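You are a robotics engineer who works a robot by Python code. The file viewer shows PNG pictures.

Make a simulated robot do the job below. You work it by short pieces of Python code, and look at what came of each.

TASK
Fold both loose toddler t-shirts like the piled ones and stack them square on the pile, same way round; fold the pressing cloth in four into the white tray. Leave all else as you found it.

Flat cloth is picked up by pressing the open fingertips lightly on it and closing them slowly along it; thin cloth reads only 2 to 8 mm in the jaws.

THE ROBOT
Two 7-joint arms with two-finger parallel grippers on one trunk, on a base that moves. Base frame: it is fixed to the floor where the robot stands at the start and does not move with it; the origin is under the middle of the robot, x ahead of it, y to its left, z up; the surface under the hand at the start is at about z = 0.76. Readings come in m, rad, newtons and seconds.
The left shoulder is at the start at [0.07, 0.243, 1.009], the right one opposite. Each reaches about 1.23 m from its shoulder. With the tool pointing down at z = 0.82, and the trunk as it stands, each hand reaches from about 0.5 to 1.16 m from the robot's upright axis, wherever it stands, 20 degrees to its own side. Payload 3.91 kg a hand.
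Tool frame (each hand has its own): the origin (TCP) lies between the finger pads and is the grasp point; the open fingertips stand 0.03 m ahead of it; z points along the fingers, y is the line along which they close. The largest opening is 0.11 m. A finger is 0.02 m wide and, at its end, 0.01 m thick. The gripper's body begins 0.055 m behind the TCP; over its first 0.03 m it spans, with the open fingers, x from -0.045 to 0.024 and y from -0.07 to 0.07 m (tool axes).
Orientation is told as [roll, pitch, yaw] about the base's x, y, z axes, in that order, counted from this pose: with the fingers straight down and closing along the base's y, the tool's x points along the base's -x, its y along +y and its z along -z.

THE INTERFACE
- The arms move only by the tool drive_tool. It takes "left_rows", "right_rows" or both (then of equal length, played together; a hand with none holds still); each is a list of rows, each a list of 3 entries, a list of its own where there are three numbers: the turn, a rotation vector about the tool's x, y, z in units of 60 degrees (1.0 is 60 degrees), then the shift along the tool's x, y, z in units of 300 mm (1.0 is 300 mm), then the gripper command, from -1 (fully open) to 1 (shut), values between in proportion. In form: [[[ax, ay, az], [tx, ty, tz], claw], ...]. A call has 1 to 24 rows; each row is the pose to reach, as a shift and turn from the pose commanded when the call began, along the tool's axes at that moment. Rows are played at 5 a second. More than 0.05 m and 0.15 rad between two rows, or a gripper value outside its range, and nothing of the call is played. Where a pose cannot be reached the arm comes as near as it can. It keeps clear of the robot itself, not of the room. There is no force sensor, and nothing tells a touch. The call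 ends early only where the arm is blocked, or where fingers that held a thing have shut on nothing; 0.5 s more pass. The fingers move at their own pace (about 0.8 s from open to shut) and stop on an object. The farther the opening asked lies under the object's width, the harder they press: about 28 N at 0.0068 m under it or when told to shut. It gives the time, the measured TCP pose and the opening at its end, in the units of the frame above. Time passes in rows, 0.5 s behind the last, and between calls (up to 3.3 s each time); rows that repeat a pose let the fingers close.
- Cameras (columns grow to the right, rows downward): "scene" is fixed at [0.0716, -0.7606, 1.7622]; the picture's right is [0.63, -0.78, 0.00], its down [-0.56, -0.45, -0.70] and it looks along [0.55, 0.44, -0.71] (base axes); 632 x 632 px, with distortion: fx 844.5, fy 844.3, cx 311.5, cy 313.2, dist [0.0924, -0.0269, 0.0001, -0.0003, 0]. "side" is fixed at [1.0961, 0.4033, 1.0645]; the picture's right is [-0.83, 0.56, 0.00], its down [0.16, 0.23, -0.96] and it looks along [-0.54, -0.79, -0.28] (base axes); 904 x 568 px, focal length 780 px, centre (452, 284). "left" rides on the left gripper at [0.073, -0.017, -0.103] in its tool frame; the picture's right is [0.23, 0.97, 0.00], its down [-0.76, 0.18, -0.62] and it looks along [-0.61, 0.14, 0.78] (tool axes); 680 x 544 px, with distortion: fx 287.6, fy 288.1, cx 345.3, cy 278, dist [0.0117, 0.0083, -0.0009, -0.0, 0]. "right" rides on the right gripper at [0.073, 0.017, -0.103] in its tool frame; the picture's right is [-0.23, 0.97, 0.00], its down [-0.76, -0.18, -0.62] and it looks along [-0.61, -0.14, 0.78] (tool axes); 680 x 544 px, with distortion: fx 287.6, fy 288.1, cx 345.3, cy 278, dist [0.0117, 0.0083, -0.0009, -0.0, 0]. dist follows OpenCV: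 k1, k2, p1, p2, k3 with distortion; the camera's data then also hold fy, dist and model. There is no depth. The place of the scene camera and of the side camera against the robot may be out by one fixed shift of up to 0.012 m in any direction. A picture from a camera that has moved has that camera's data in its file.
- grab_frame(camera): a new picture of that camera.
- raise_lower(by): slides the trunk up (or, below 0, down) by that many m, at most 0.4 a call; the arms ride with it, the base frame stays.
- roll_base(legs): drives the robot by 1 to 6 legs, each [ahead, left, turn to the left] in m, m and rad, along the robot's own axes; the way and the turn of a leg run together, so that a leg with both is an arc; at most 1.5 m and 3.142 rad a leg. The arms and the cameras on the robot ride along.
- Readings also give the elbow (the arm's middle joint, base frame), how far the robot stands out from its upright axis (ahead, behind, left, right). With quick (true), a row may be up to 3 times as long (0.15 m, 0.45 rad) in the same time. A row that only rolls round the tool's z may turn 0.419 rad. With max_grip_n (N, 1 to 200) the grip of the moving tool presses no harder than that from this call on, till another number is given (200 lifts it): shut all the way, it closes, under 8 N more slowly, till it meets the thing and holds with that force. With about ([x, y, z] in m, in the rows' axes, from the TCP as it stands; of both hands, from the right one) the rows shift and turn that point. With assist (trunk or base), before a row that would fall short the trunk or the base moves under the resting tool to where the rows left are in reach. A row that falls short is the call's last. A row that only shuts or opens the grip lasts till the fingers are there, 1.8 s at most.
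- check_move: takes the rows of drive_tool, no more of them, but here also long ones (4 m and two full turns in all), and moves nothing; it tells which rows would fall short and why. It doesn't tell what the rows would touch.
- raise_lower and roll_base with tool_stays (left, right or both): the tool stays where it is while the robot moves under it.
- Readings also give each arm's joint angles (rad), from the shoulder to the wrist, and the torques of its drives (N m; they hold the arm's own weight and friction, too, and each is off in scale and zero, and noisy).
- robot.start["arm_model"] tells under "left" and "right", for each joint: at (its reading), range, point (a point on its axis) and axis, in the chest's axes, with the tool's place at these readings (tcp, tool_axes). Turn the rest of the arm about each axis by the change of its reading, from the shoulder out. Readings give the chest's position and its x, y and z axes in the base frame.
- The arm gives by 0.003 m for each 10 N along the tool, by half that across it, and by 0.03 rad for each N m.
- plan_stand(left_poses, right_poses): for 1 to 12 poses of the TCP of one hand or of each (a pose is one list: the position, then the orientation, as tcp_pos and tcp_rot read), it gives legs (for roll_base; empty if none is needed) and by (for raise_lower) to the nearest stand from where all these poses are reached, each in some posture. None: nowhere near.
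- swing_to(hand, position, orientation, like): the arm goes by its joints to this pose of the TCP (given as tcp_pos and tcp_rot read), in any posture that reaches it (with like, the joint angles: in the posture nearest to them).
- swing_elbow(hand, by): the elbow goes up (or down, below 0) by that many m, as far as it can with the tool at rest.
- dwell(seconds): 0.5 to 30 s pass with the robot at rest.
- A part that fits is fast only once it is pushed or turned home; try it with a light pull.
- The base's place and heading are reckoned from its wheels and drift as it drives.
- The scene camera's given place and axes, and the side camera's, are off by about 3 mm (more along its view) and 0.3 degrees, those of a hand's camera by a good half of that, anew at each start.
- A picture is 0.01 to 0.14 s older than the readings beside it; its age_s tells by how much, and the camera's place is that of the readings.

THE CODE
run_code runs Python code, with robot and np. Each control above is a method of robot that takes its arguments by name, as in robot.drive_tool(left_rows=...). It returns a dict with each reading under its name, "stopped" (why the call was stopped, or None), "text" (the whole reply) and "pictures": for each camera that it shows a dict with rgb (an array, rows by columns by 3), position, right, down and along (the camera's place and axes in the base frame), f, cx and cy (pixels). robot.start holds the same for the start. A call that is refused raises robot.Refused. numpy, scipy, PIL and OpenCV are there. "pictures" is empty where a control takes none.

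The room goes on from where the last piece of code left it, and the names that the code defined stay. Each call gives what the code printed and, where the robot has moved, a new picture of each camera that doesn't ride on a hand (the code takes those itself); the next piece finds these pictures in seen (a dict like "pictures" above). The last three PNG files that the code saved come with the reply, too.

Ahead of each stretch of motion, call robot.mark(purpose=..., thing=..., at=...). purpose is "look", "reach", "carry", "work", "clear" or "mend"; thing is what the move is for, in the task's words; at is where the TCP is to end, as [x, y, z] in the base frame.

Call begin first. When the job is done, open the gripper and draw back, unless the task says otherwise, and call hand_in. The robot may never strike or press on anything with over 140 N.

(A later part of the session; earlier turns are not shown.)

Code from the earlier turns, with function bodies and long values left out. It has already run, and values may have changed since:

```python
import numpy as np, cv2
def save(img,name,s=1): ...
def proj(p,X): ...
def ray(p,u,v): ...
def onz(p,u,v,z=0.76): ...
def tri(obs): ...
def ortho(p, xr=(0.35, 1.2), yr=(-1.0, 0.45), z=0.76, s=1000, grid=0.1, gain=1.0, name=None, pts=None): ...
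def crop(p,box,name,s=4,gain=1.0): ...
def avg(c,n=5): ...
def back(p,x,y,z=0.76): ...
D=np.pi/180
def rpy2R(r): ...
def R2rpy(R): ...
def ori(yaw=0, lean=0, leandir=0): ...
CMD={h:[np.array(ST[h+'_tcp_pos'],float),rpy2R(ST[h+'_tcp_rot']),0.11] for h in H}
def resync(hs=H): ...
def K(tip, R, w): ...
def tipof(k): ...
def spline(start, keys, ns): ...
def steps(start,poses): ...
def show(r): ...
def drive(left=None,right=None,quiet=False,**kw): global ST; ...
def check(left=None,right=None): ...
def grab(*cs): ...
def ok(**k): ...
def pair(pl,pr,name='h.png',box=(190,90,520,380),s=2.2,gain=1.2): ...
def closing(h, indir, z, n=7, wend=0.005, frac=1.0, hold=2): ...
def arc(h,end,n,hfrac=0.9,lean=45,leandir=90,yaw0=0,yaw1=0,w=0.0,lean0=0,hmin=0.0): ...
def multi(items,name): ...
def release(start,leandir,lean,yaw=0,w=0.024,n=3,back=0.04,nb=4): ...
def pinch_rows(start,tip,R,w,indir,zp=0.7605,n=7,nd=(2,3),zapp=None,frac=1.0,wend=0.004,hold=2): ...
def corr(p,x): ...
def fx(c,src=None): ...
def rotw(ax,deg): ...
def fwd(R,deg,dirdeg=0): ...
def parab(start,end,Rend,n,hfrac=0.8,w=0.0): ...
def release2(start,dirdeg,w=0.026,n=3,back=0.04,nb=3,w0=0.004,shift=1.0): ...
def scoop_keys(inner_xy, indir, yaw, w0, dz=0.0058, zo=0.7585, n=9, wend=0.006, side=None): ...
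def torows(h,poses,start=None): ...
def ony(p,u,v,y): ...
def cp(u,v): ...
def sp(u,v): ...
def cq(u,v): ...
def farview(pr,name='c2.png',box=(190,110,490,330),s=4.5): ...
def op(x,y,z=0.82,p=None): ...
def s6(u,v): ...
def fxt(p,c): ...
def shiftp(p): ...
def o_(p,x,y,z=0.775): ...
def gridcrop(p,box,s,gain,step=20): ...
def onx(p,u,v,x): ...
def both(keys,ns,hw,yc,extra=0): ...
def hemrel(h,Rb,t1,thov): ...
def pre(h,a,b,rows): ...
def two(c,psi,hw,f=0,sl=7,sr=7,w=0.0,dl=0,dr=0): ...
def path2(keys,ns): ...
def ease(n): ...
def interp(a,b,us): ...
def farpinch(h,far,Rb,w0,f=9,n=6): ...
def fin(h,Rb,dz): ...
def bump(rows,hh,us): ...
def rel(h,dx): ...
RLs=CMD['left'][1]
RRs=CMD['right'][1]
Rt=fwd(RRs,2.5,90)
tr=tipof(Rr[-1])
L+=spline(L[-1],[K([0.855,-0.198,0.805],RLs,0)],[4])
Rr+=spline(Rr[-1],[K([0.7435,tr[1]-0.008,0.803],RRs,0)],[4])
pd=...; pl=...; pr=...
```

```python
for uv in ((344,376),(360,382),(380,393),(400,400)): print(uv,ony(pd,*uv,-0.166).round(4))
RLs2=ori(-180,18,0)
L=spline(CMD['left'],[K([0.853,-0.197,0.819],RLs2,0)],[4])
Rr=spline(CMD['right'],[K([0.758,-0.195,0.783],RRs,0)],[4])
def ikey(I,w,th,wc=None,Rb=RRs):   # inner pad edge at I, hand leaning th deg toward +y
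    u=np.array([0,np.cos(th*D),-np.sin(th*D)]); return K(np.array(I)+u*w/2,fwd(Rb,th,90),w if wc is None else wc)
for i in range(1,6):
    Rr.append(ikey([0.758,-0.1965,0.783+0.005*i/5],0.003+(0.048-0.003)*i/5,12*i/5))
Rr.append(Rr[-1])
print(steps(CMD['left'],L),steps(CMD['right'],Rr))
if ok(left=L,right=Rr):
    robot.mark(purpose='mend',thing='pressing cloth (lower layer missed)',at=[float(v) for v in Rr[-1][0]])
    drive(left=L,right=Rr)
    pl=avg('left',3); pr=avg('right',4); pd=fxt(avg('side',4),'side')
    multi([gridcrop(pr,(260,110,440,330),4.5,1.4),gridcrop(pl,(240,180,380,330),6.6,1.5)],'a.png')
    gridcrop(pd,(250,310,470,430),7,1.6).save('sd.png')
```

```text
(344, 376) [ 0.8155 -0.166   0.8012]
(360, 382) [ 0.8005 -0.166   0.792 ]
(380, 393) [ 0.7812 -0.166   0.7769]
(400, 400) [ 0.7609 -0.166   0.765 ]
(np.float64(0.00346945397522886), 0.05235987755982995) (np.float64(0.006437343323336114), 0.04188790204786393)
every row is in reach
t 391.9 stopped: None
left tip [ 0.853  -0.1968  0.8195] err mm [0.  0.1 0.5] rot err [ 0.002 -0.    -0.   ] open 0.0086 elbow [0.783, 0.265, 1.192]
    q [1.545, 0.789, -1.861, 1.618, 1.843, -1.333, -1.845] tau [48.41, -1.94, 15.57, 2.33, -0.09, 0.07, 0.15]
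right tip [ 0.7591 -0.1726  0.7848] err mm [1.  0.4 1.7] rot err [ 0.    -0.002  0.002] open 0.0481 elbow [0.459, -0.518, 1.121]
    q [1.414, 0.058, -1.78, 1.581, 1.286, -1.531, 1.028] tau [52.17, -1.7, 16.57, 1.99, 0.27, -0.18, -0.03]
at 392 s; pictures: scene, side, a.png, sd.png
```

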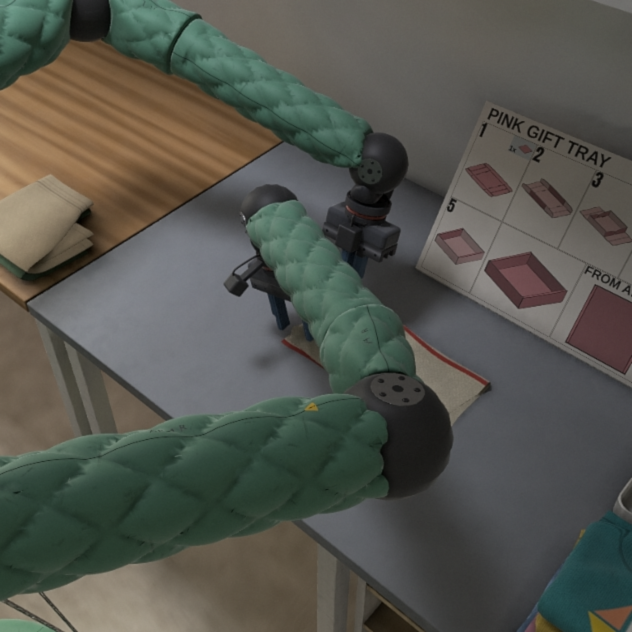

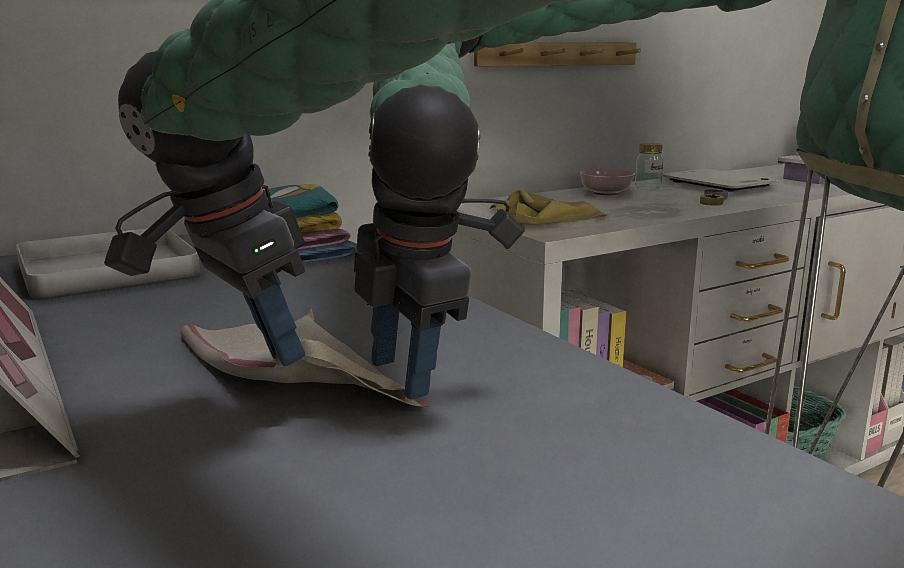

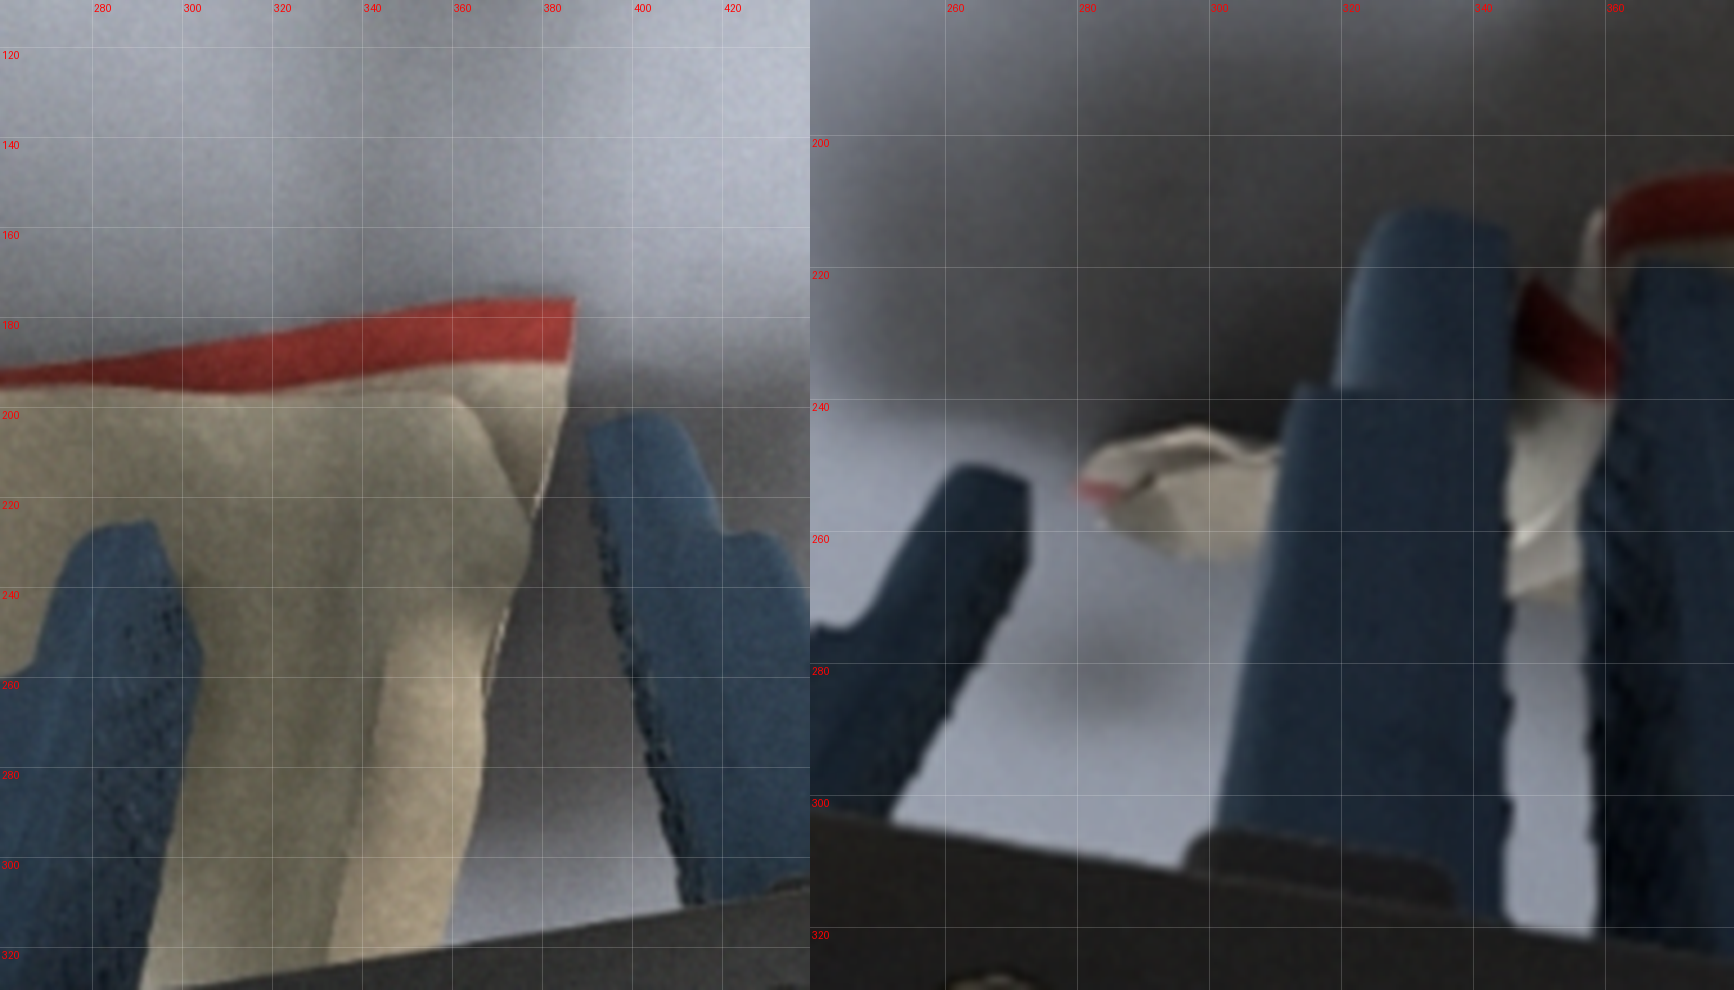

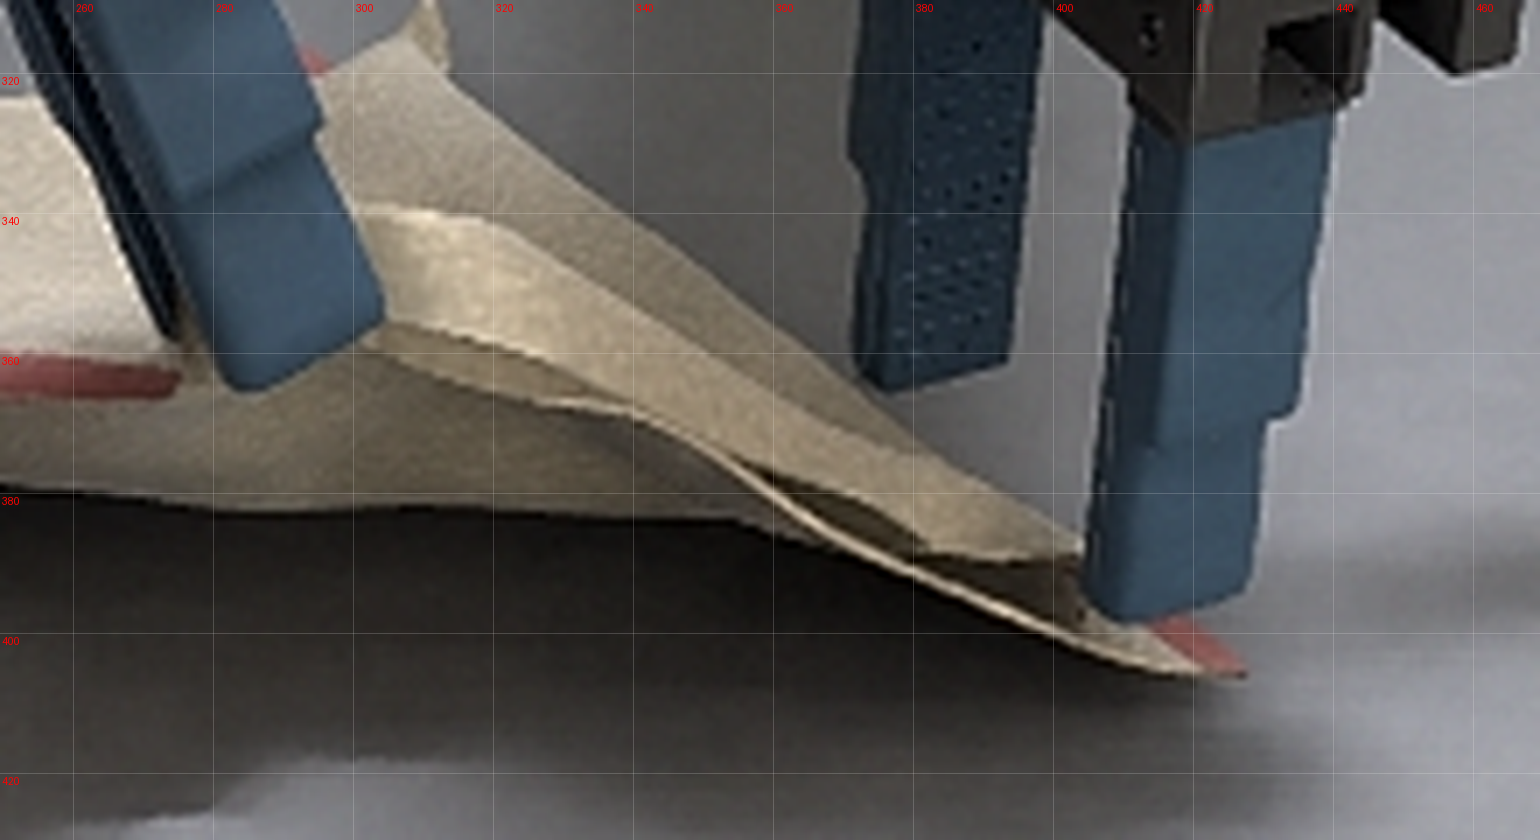

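```python
print('corner',tri([(pr,387,175),(pd,427.5,406),(pl,279,254)]))
def curve(uvs_a,pa,uvs_b,pb,n=60):
    A=np.array(uvs_a,float); B=np.array(uvs_b,float); out=[]
    tb=np.linspace(0,len(B)-1,n*len(B)); Bs=np.stack([np.interp(tb,np.arange(len(B)),B[:,i]) for i in range(2)],1)
    for a in A:
        best=min(((tri([(pa,*a),(pb,*b)]),tuple(b)) for b in Bs[::6]),key=lambda t:t[0][1][0]); out.append(best[0][0]); print(a,best[0][0].round(4),round(best[0][1][0],4),np.round(best[1]))
    return out
print('bottom edge'); curve([(420,405),(410,403),(400,400),(390,395),(380,391),(370,386),(360,380)],pd,[(387,175),(385,200),(379,220),(372,245),(367,262),(365,285),(360,318)],pr)
print('top edge'); curve([(404,389),(394,390),(383,388),(372,382),(358,376)],pd,[(360,197),(370,210),(377,225),(373,242),(367,262),(367,280),(360,318)],pr)
pr2=avg('right',8); gridcrop(pr2,(330,165,410,270),10,1.6,10).save('a.png')
```

```text
corner (array([ 0.74162741, -0.15110052,  0.76034656]), [0.0019684637772684516, 0.000681838852391115, 0.002307195083392781])
bottom edge
[420. 405.] [ 0.7494 -0.1506  0.763 ] 0.0001 [386. 190.]
[410. 403.] [ 0.7579 -0.1533  0.766 ] 0.0002 [383. 207.]
[400. 400.] [ 0.7663 -0.157   0.7699] 0.0002 [377. 226.]
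[390. 395.] [ 0.7742 -0.1605  0.7752] 0.0 [373. 243.]
[380. 391.] [ 0.7822 -0.164   0.7798] 0.0 [368. 260.]
[370. 386.] [ 0.791  -0.1659  0.7861] 0.0001 [366. 279.]
[360. 380.] [ 0.7997 -0.1679  0.7933] 0.0003 [363. 299.]
top edge
[404. 389.] [ 0.7626 -0.1559  0.7799] 0.0001 [376. 229.]
[394. 390.] [ 0.7708 -0.1591  0.7797] 0.0001 [373. 242.]
[383. 388.] [ 0.7798 -0.163   0.7825] 0.0002 [368. 259.]
[372. 382.] [ 0.7893 -0.1645  0.7896] 0.0004 [367. 280.]
[358. 376.] [ 0.8014 -0.168   0.7973] 0.0002 [362. 305.]
at 392 s; pictures: a.png
```

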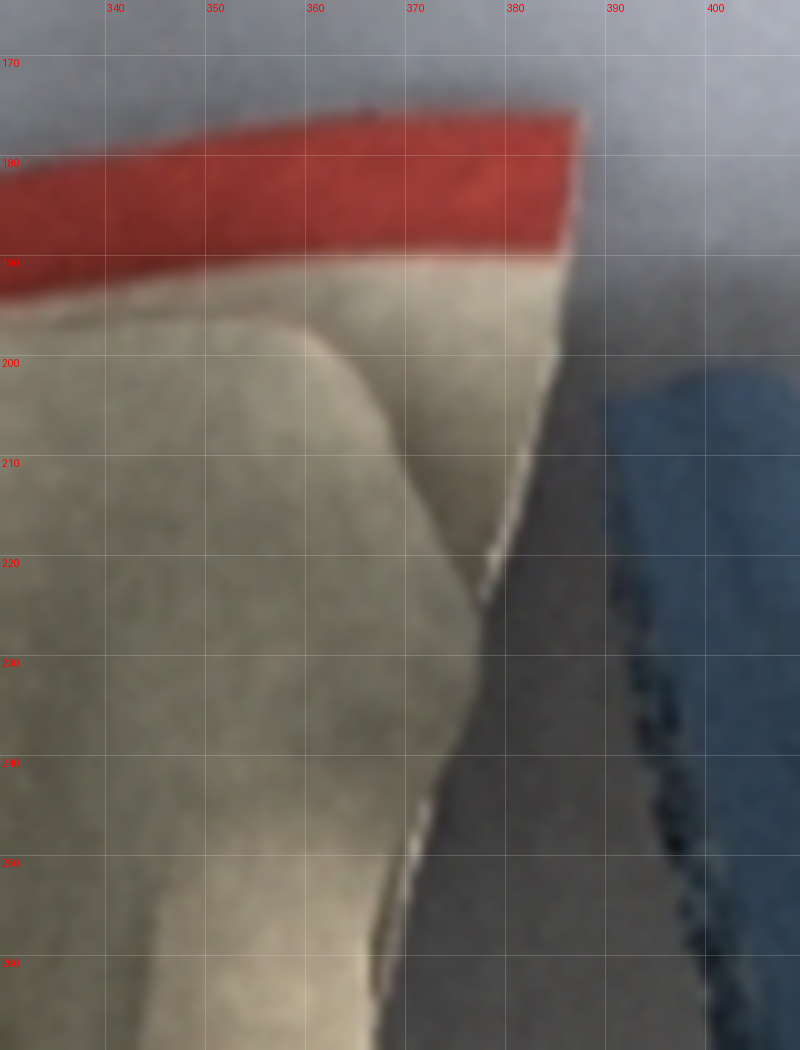

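```python
yw=-10; od=90+yw; outv=np.array([np.cos(od*D),np.sin(od*D),0]); Rb=ori(yw,6,180+yw); th=28
Rsc=fwd(Rb,th,od); u=outv*np.cos(th*D)-np.array([0,0,np.sin(th*D)])
def sk(wm,wc,lift=0.0):
    I=np.array([0.7630,-0.185,0.7648+lift+wm*np.sin(th*D)]); return K(I+u*wm/2,Rsc,wc)
w0=0.046; n=9
Rr=spline(CMD['right'],[sk(w0,w0,0.006),sk(w0,w0)],[3,2])
for i in range(1,n+2):
    wm=max(w0*(1-min(i,n)/n),0.004); Rr.append(sk(wm,max(w0*(1-(i-1)/n),0),0.004*max(0,(min(i,n)/n-0.55)/0.45)))
Rr+=[Rr[-1]]*2
print(len(Rr),steps(CMD['right'],Rr))
if ok(right=Rr):
    drive(right=Rr)
    pl=avg('left',3); pr=avg('right',4); pd=fxt(avg('side',4),'side')
    multi([gridcrop(pr,(260,110,440,330),4.5,1.4),gridcrop(pl,(240,180,380,330),6.6,1.5)],'a.png')
    gridcrop(pd,(250,310,470,430),7,1.6).save('sd.png')
```

```text
17 (np.float64(0.00784246935352958), 0.10881842884486326)
every row is in reach
t 396.4 stopped: None
left tip [ 0.8528 -0.1967  0.8197] err mm [-0.2  0.2  0.7] rot err [ 0.002 -0.    -0.   ] open 0.0086 elbow [0.783, 0.265, 1.191]
    q [1.545, 0.789, -1.861, 1.618, 1.843, -1.335, -1.845] tau [48.51, -0.57, 16.89, 2.41, -0.11, 0.0, 0.24]
right tip [ 0.7638 -0.1833  0.7711] err mm [ 0.4 -0.1  1.4] rot err [ 0.001 -0.002 -0.001] open 0.0032 elbow [0.486, -0.4709, 1.134]
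    q [1.447, -0.045, -1.894, 1.524, 1.19, -1.677, 1.244] tau [50.84, -2.3, 15.71, 1.93, 0.1, -0.29, -0.11]
at 396 s; pictures: scene, side, a.png, sd.png
```

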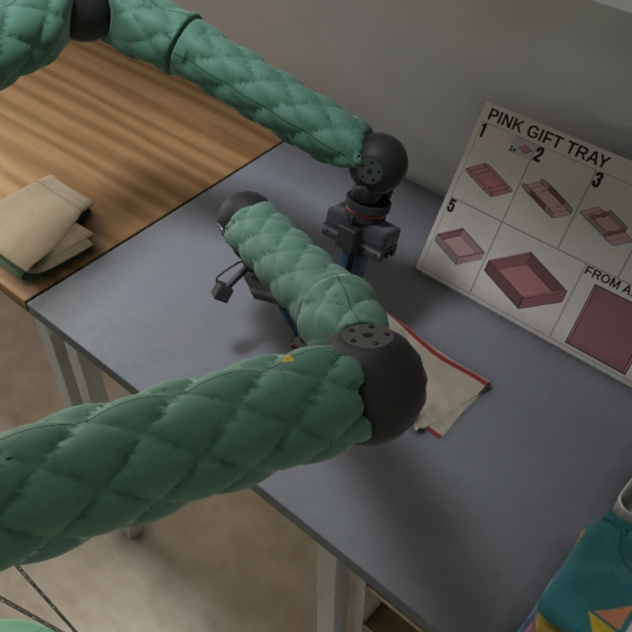

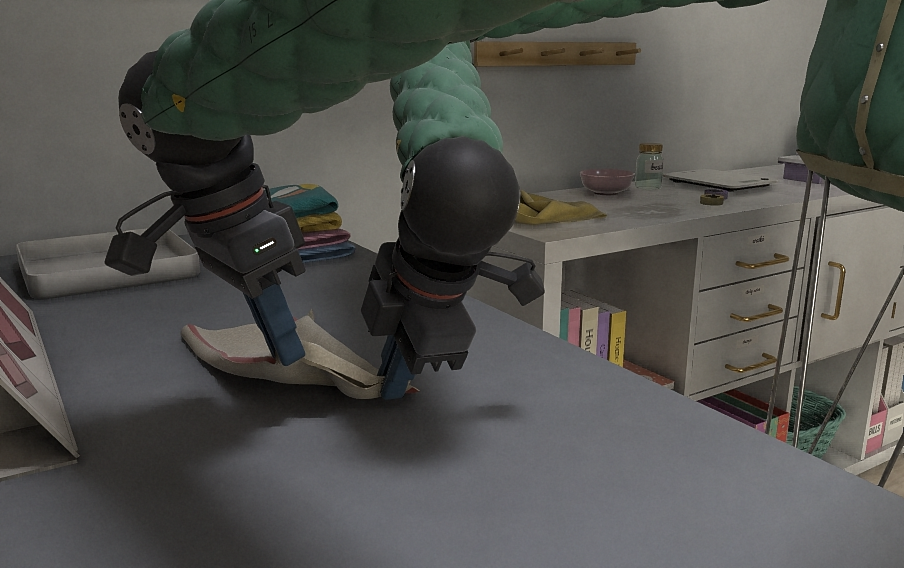

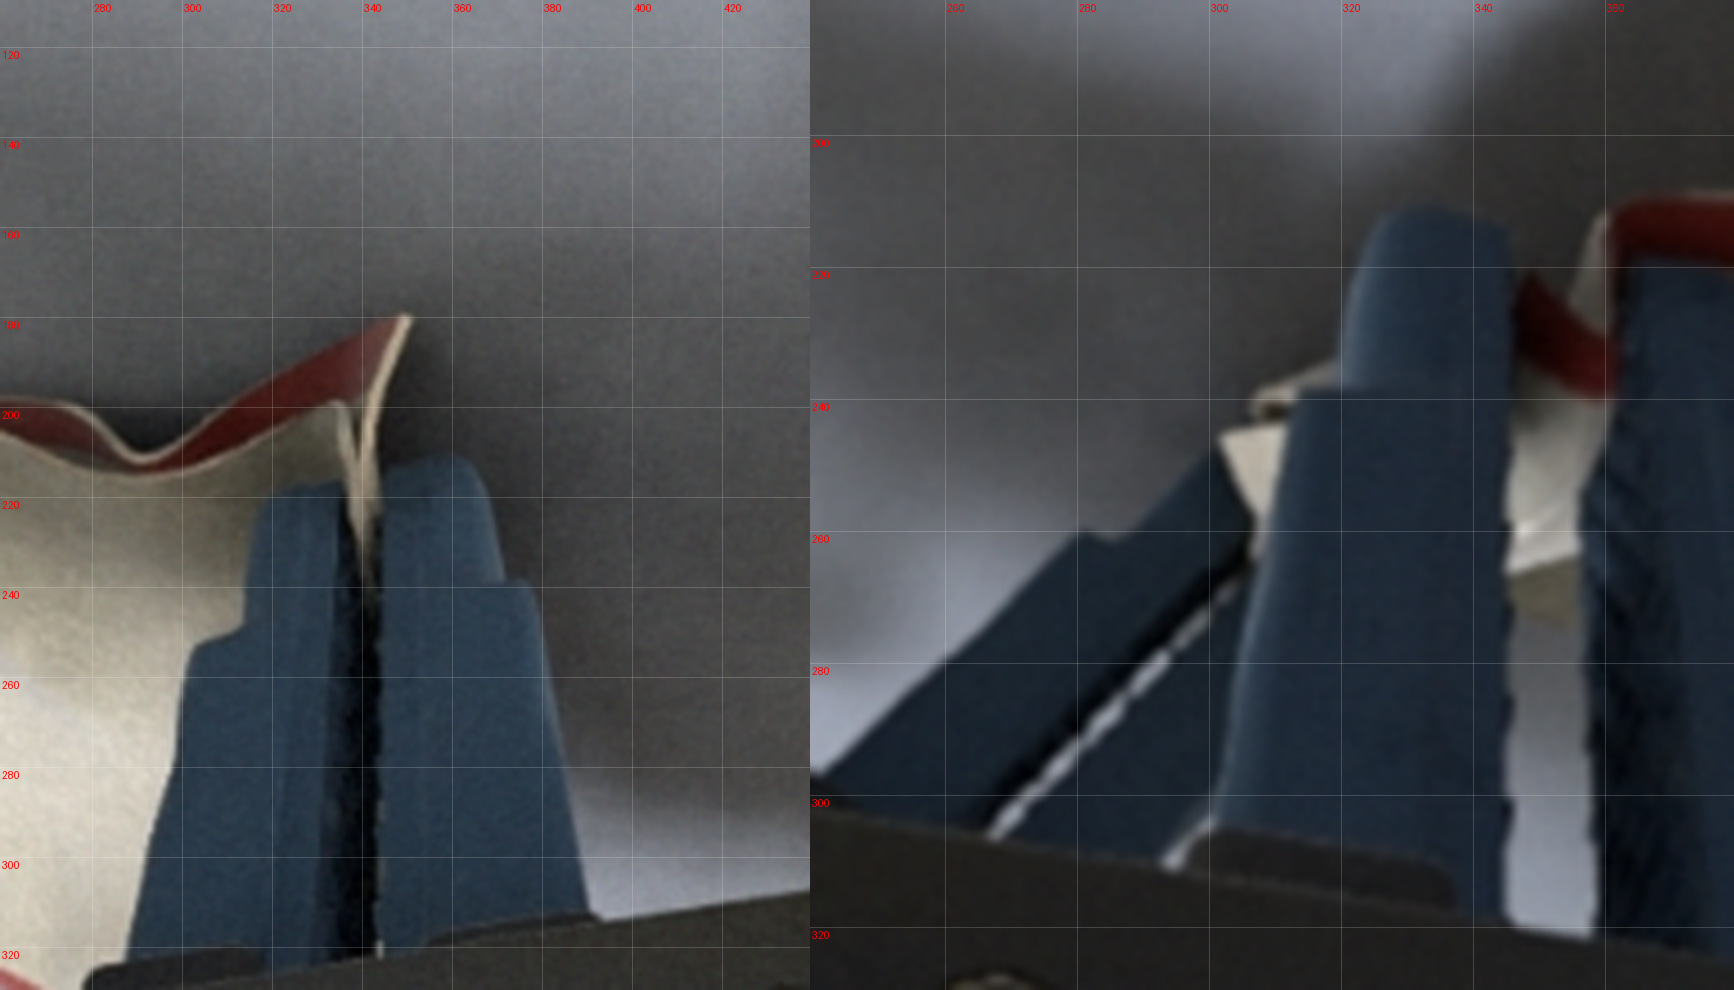

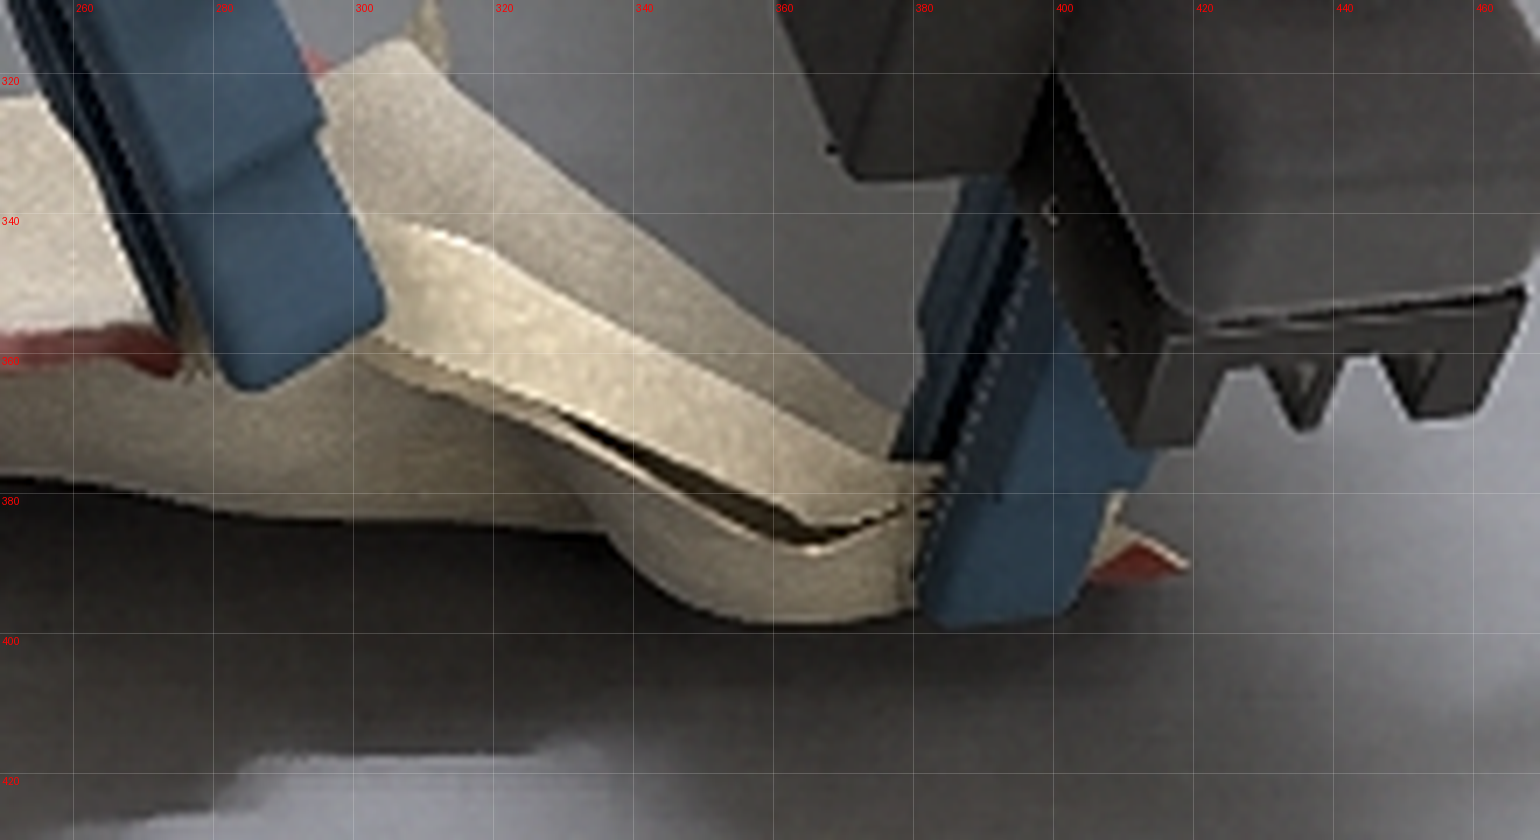

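```python
def two2(c,psi,hw,f=0,sl=6,sr=0,w=0.0,dz=0.006):
    a,b=two(c,psi,hw,f,sl,sr,w)
    return K(tipof(a)-[0,0,dz/2],a[1],w),K(tipof(b)+[0,0,dz/2],b[1],w)
ks=[two2([0.805,-0.215,0.865],-90,0.0525,-12,8,2),two2([0.79,-0.29,0.96],-82,0.053,-3),two2([0.76,-0.37,1.045],-55,0.053,0),two2([0.715,-0.45,1.085],-22,0.053,0)]
L,Rr=path2(ks,[5,5,5,6])
print(len(L),steps(CMD['left'],L),steps(CMD['right'],Rr))
if ok(left=L,right=Rr):
    robot.mark(purpose='carry',thing='halved pressing cloth to the white tray',at=[0.81,-0.745,1.09])
    drive(left=L,right=Rr)
    pl,pr=grab('left','right')
    pair(pl,pr,'h.png',box=(220,40,470,330),s=3,gain=1.5)
```

```text
21 (np.float64(0.027482903827123137), 0.09599310885968826) (np.float64(0.029245926327750818), 0.09599310885968834)
every row is in reach
t 401.8 stopped: None
left tip [ 0.7344 -0.4009  1.0819] err mm [-0.4 -0.1 -0.1] rot err [ 0.002  0.001 -0.001] open 0.0085 elbow [0.769, 0.1239, 1.365]
    q [1.906, 0.504, -1.826, 1.735, 1.864, -1.337, -0.243] tau [50.04, -3.05, 16.41, -1.76, -0.34, 0.1, 0.23]
right tip [ 0.695  -0.4994  1.0883] err mm [-0.2 -0.4  0.3] rot err [ 0.005 -0.002  0.002] open 0.0032 elbow [0.245, -0.728, 1.255]
    q [1.658, 0.621, -1.489, 1.724, 1.655, -1.682, -0.621] tau [53.48, -0.5, 17.67, -0.93, 0.23, -0.19, -0.03]
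at 402 s; pictures: scene, side, h.png
```

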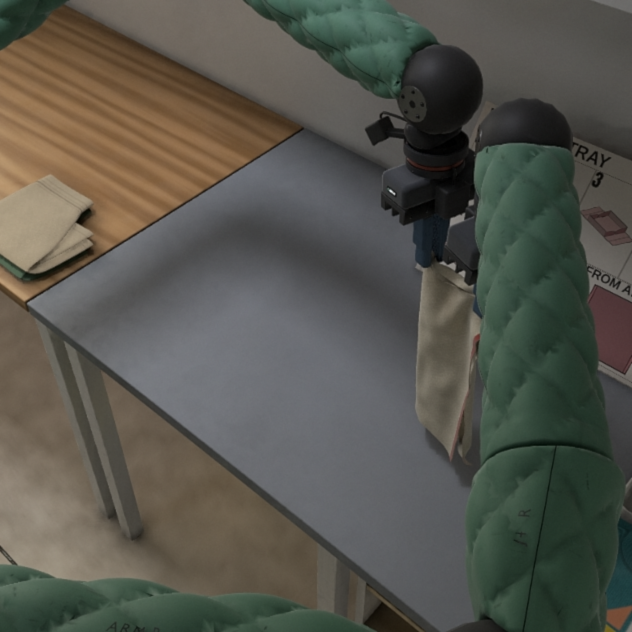

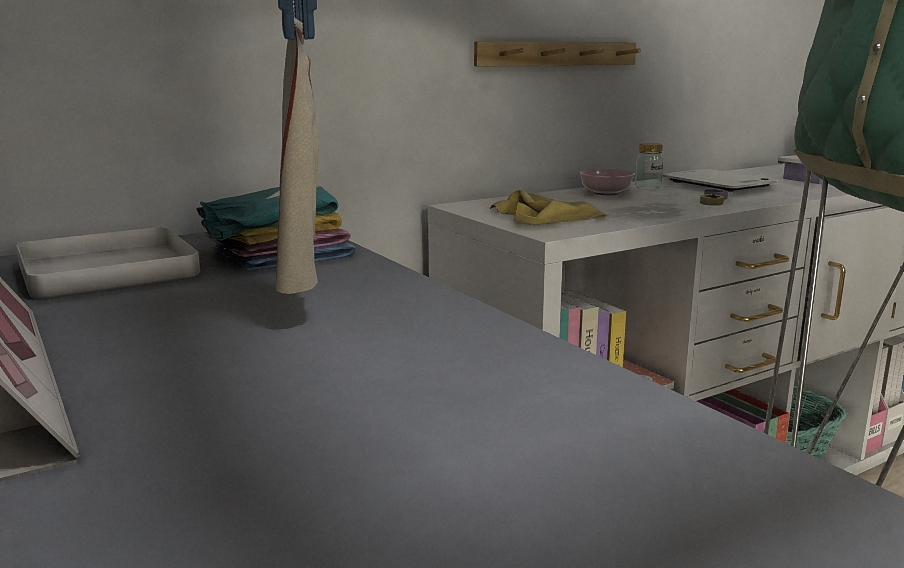

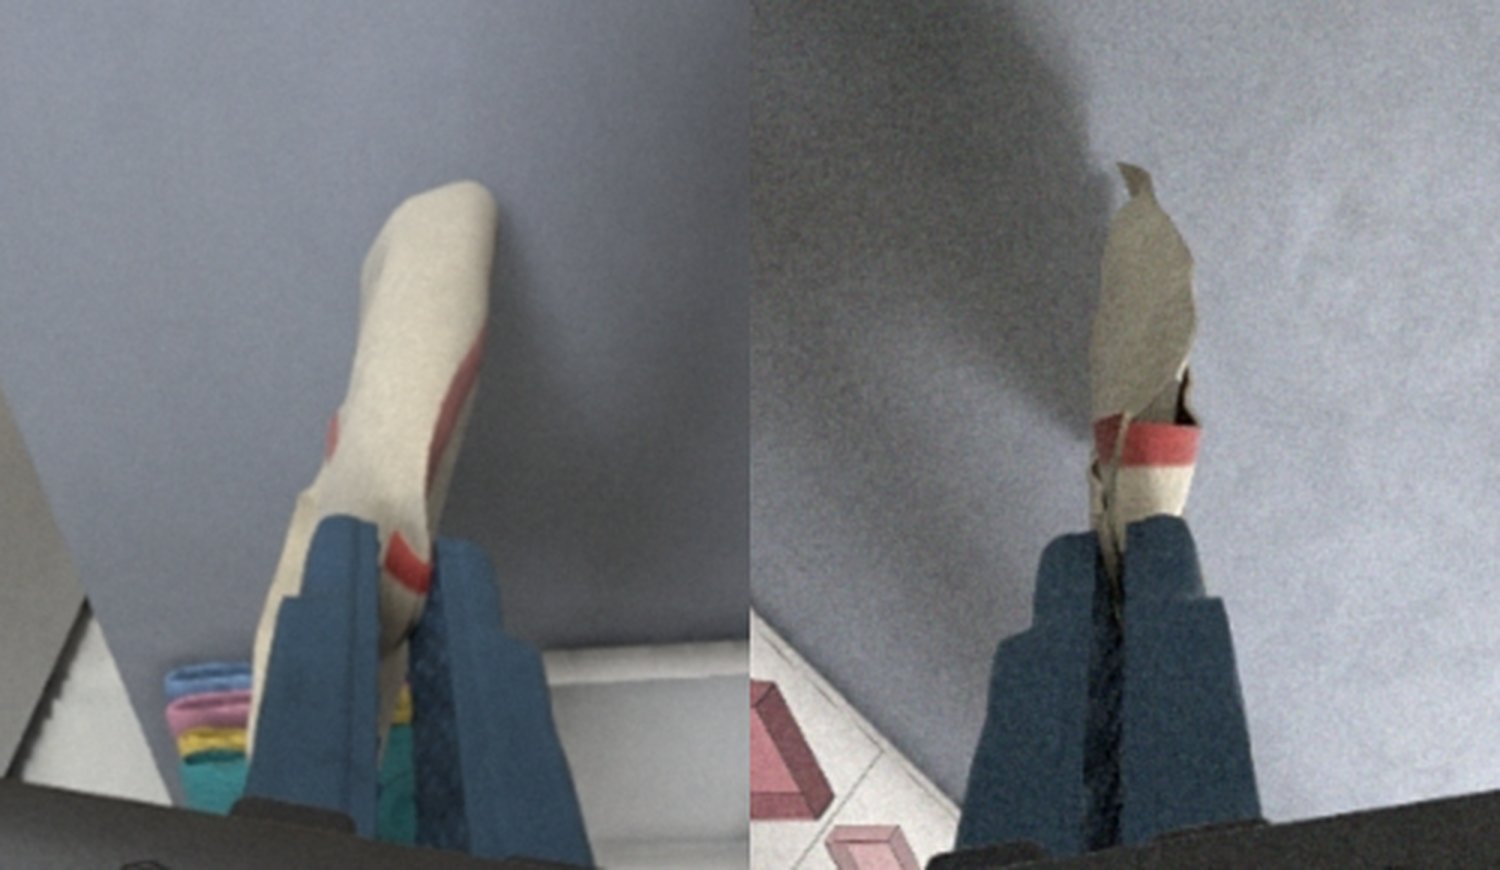

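```python
pl=avg('left',3); pr=avg('right',4); pd=fxt(avg('side',3),'side'); ps=fxt(avg('scene',5),'scene')
multi([gridcrop(ps,(400,250,500,480),4.5,1.8),gridcrop(pd,(250,10,350,310),3.45,1.8),gridcrop(pr,(310,80,400,230),6.9,1.5)],'a.png')
```

```text
at 403 s; pictures: a.png
```

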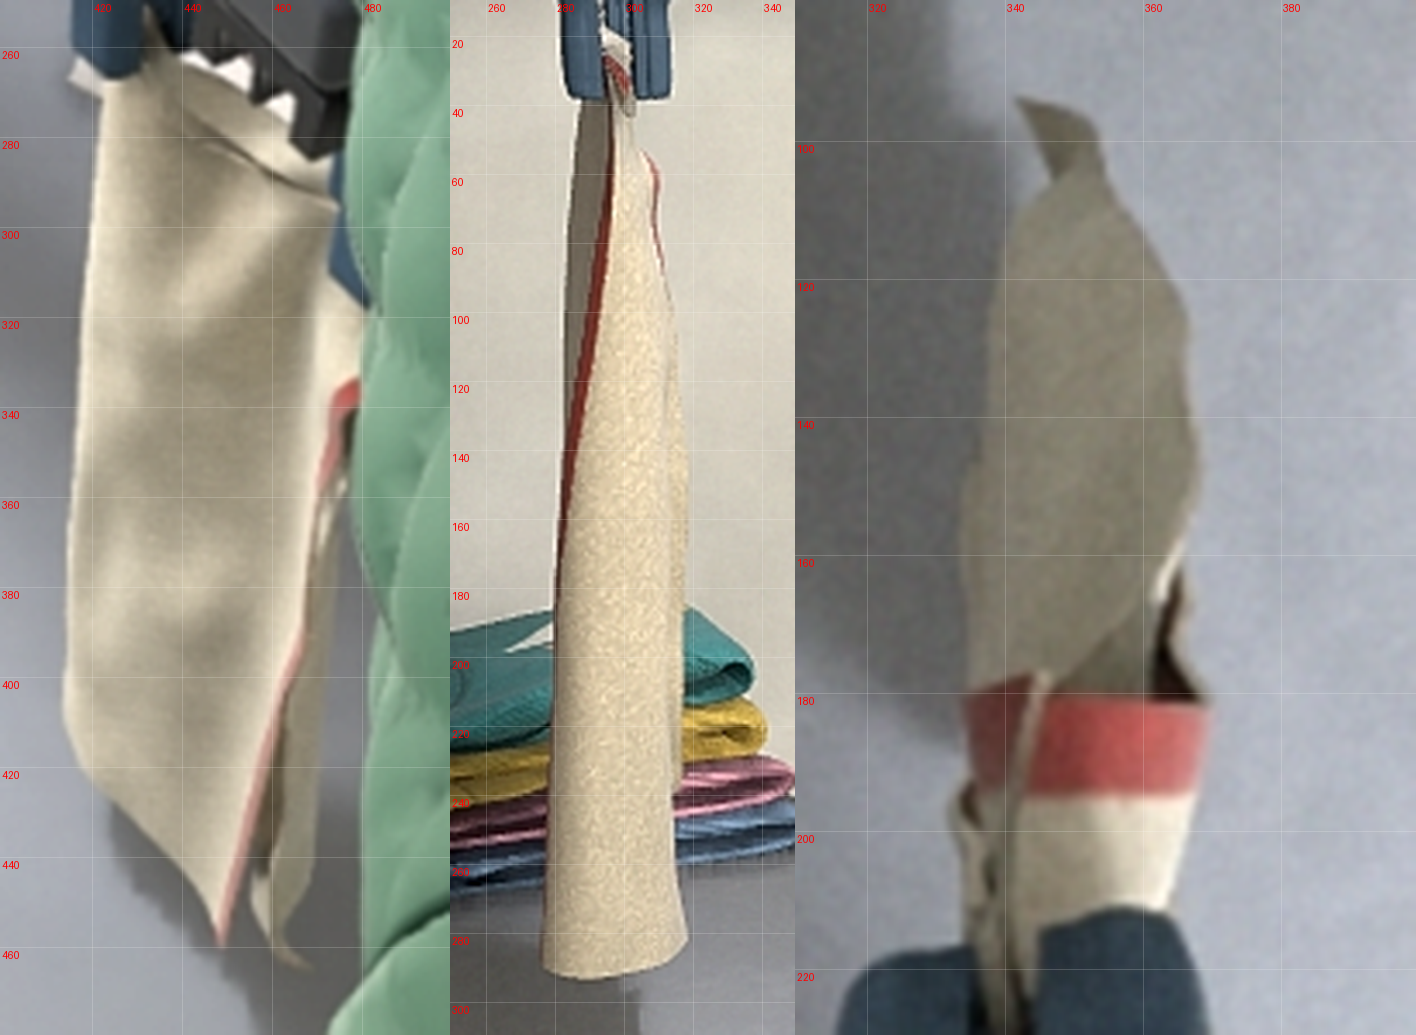

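```python
Pc=tri([(ps,468.5,465),(pr,342,94)]); print('plain corner',Pc)
for z in (0.80,0.81,0.82): print(z,'red corner',onz(ps,448,460,z).round(4),proj(pr,onz(ps,448,460,z)).round(1),proj(pd,onz(ps,448,460,z)).round(1))
print('fold bottom',[onz(pd,290,293,z).round(4) for z in (0.80,0.81,0.82)],[onz(pl,377,101,z).round(4) for z in (0.80,0.81,0.82)],tri([(pd,290,293),(pl,372,101)]))
print(tipof(CMD['left']),tipof(CMD['right']))
gridcrop(pl,(310,80,410,230),6.9,1.4).save('a.png')
```

```text
plain corner (array([ 0.68029148, -0.52498465,  0.82741974]), [0.0003639475905805289, 0.0003639475905804967])
0.8 red corner [ 0.6881 -0.4927  0.8   ] [351.4 119.4] [318.1 271.2]
0.81 red corner [ 0.6815 -0.4955  0.81  ] [354.6 115.5] [321.6 262.4]
0.82 red corner [ 0.675  -0.4984  0.82  ] [358.  111.4] [325.  253.6]
fold bottom [array([ 0.7557, -0.4228,  0.8   ]), array([ 0.7683, -0.3916,  0.81  ]), array([ 0.781 , -0.3605,  0.82  ])] [array([ 0.7649, -0.411 ,  0.8   ]), array([ 0.7645, -0.4086,  0.81  ]), array([ 0.7642, -0.4063,  0.82  ])] (array([ 0.75980452, -0.40961625,  0.80394831]), [0.0011906130882344589, 0.001190613088234563])
[ 0.73485415 -0.40085926  1.082     ] [ 0.69514585 -0.49914074  1.088     ]
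at 403 s; pictures: a.png
```

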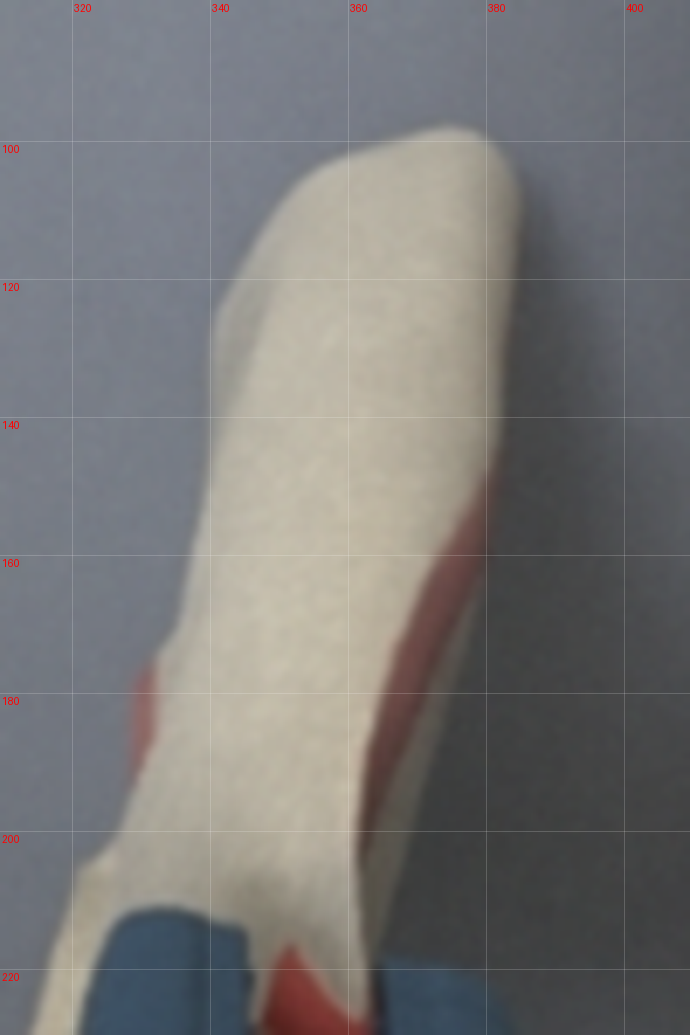

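```python
ps_=-45
ks=[two2([0.825,-0.497,1.062],ps_,0.053,0),two2([0.795,-0.465,1.02],ps_,0.053,-6),two2([0.715,-0.385,0.90],ps_,0.053,-18),two2([0.655,-0.325,0.81],ps_,0.053,-25,dz=0.003),two2([0.628,-0.298,0.772],ps_,0.053,-16,dz=0)]
L,Rr=path2(ks,[6,3,5,4,3])
print(len(L),steps(CMD['left'],L),steps(CMD['right'],Rr))
if ok(left=L,right=Rr):
    robot.mark(purpose='mend',thing='pressing cloth (layers uneven in the jaws)',at=[float(v) for v in Rr[-1][0]])
    drive(left=L,right=Rr)
    pl=avg('left',3); pr=avg('right',4); pd=fxt(avg('side',3),'side'); ps=fxt(avg('scene',3),'scene')
    multi([gridcrop(pr,(120,90,440,380),3.2,1.4),gridcrop(pl,(270,90,560,380),3.2,1.5)],'a.png')
    gridcrop(pd,(190,260,520,400),5,1.6).save('sd.png')
```

```text
21 (np.float64(0.04405943962000637), 0.06690428799311603) (np.float64(0.03667057866027162), 0.06690428799311618)
every row is in reach
t 407.9 stopped: None
left tip [ 0.6657 -0.2603  0.7722] err mm [0.2 0.1 0.2] rot err [0.005 0.001 0.001] open 0.0043 elbow [0.789, 0.23, 1.195]
    q [1.571, 0.719, -2.053, 2.121, 1.028, -0.988, -0.237] tau [41.99, -1.36, 13.54, 6.61, -0.61, 0.18, 0.13]
right tip [ 0.5914 -0.3344  0.7727] err mm [0.8 1.  0.7] rot err [ 0.    -0.003  0.002] open 0.0032 elbow [0.276, -0.699, 1.1]
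    q [1.354, 0.532, -1.805, 2.094, 0.951, -1.457, 0.332] tau [45.75, 0.84, 14.31, 4.46, 0.09, -0.16, -0.13]
at 408 s; pictures: scene, side, a.png, sd.png
```

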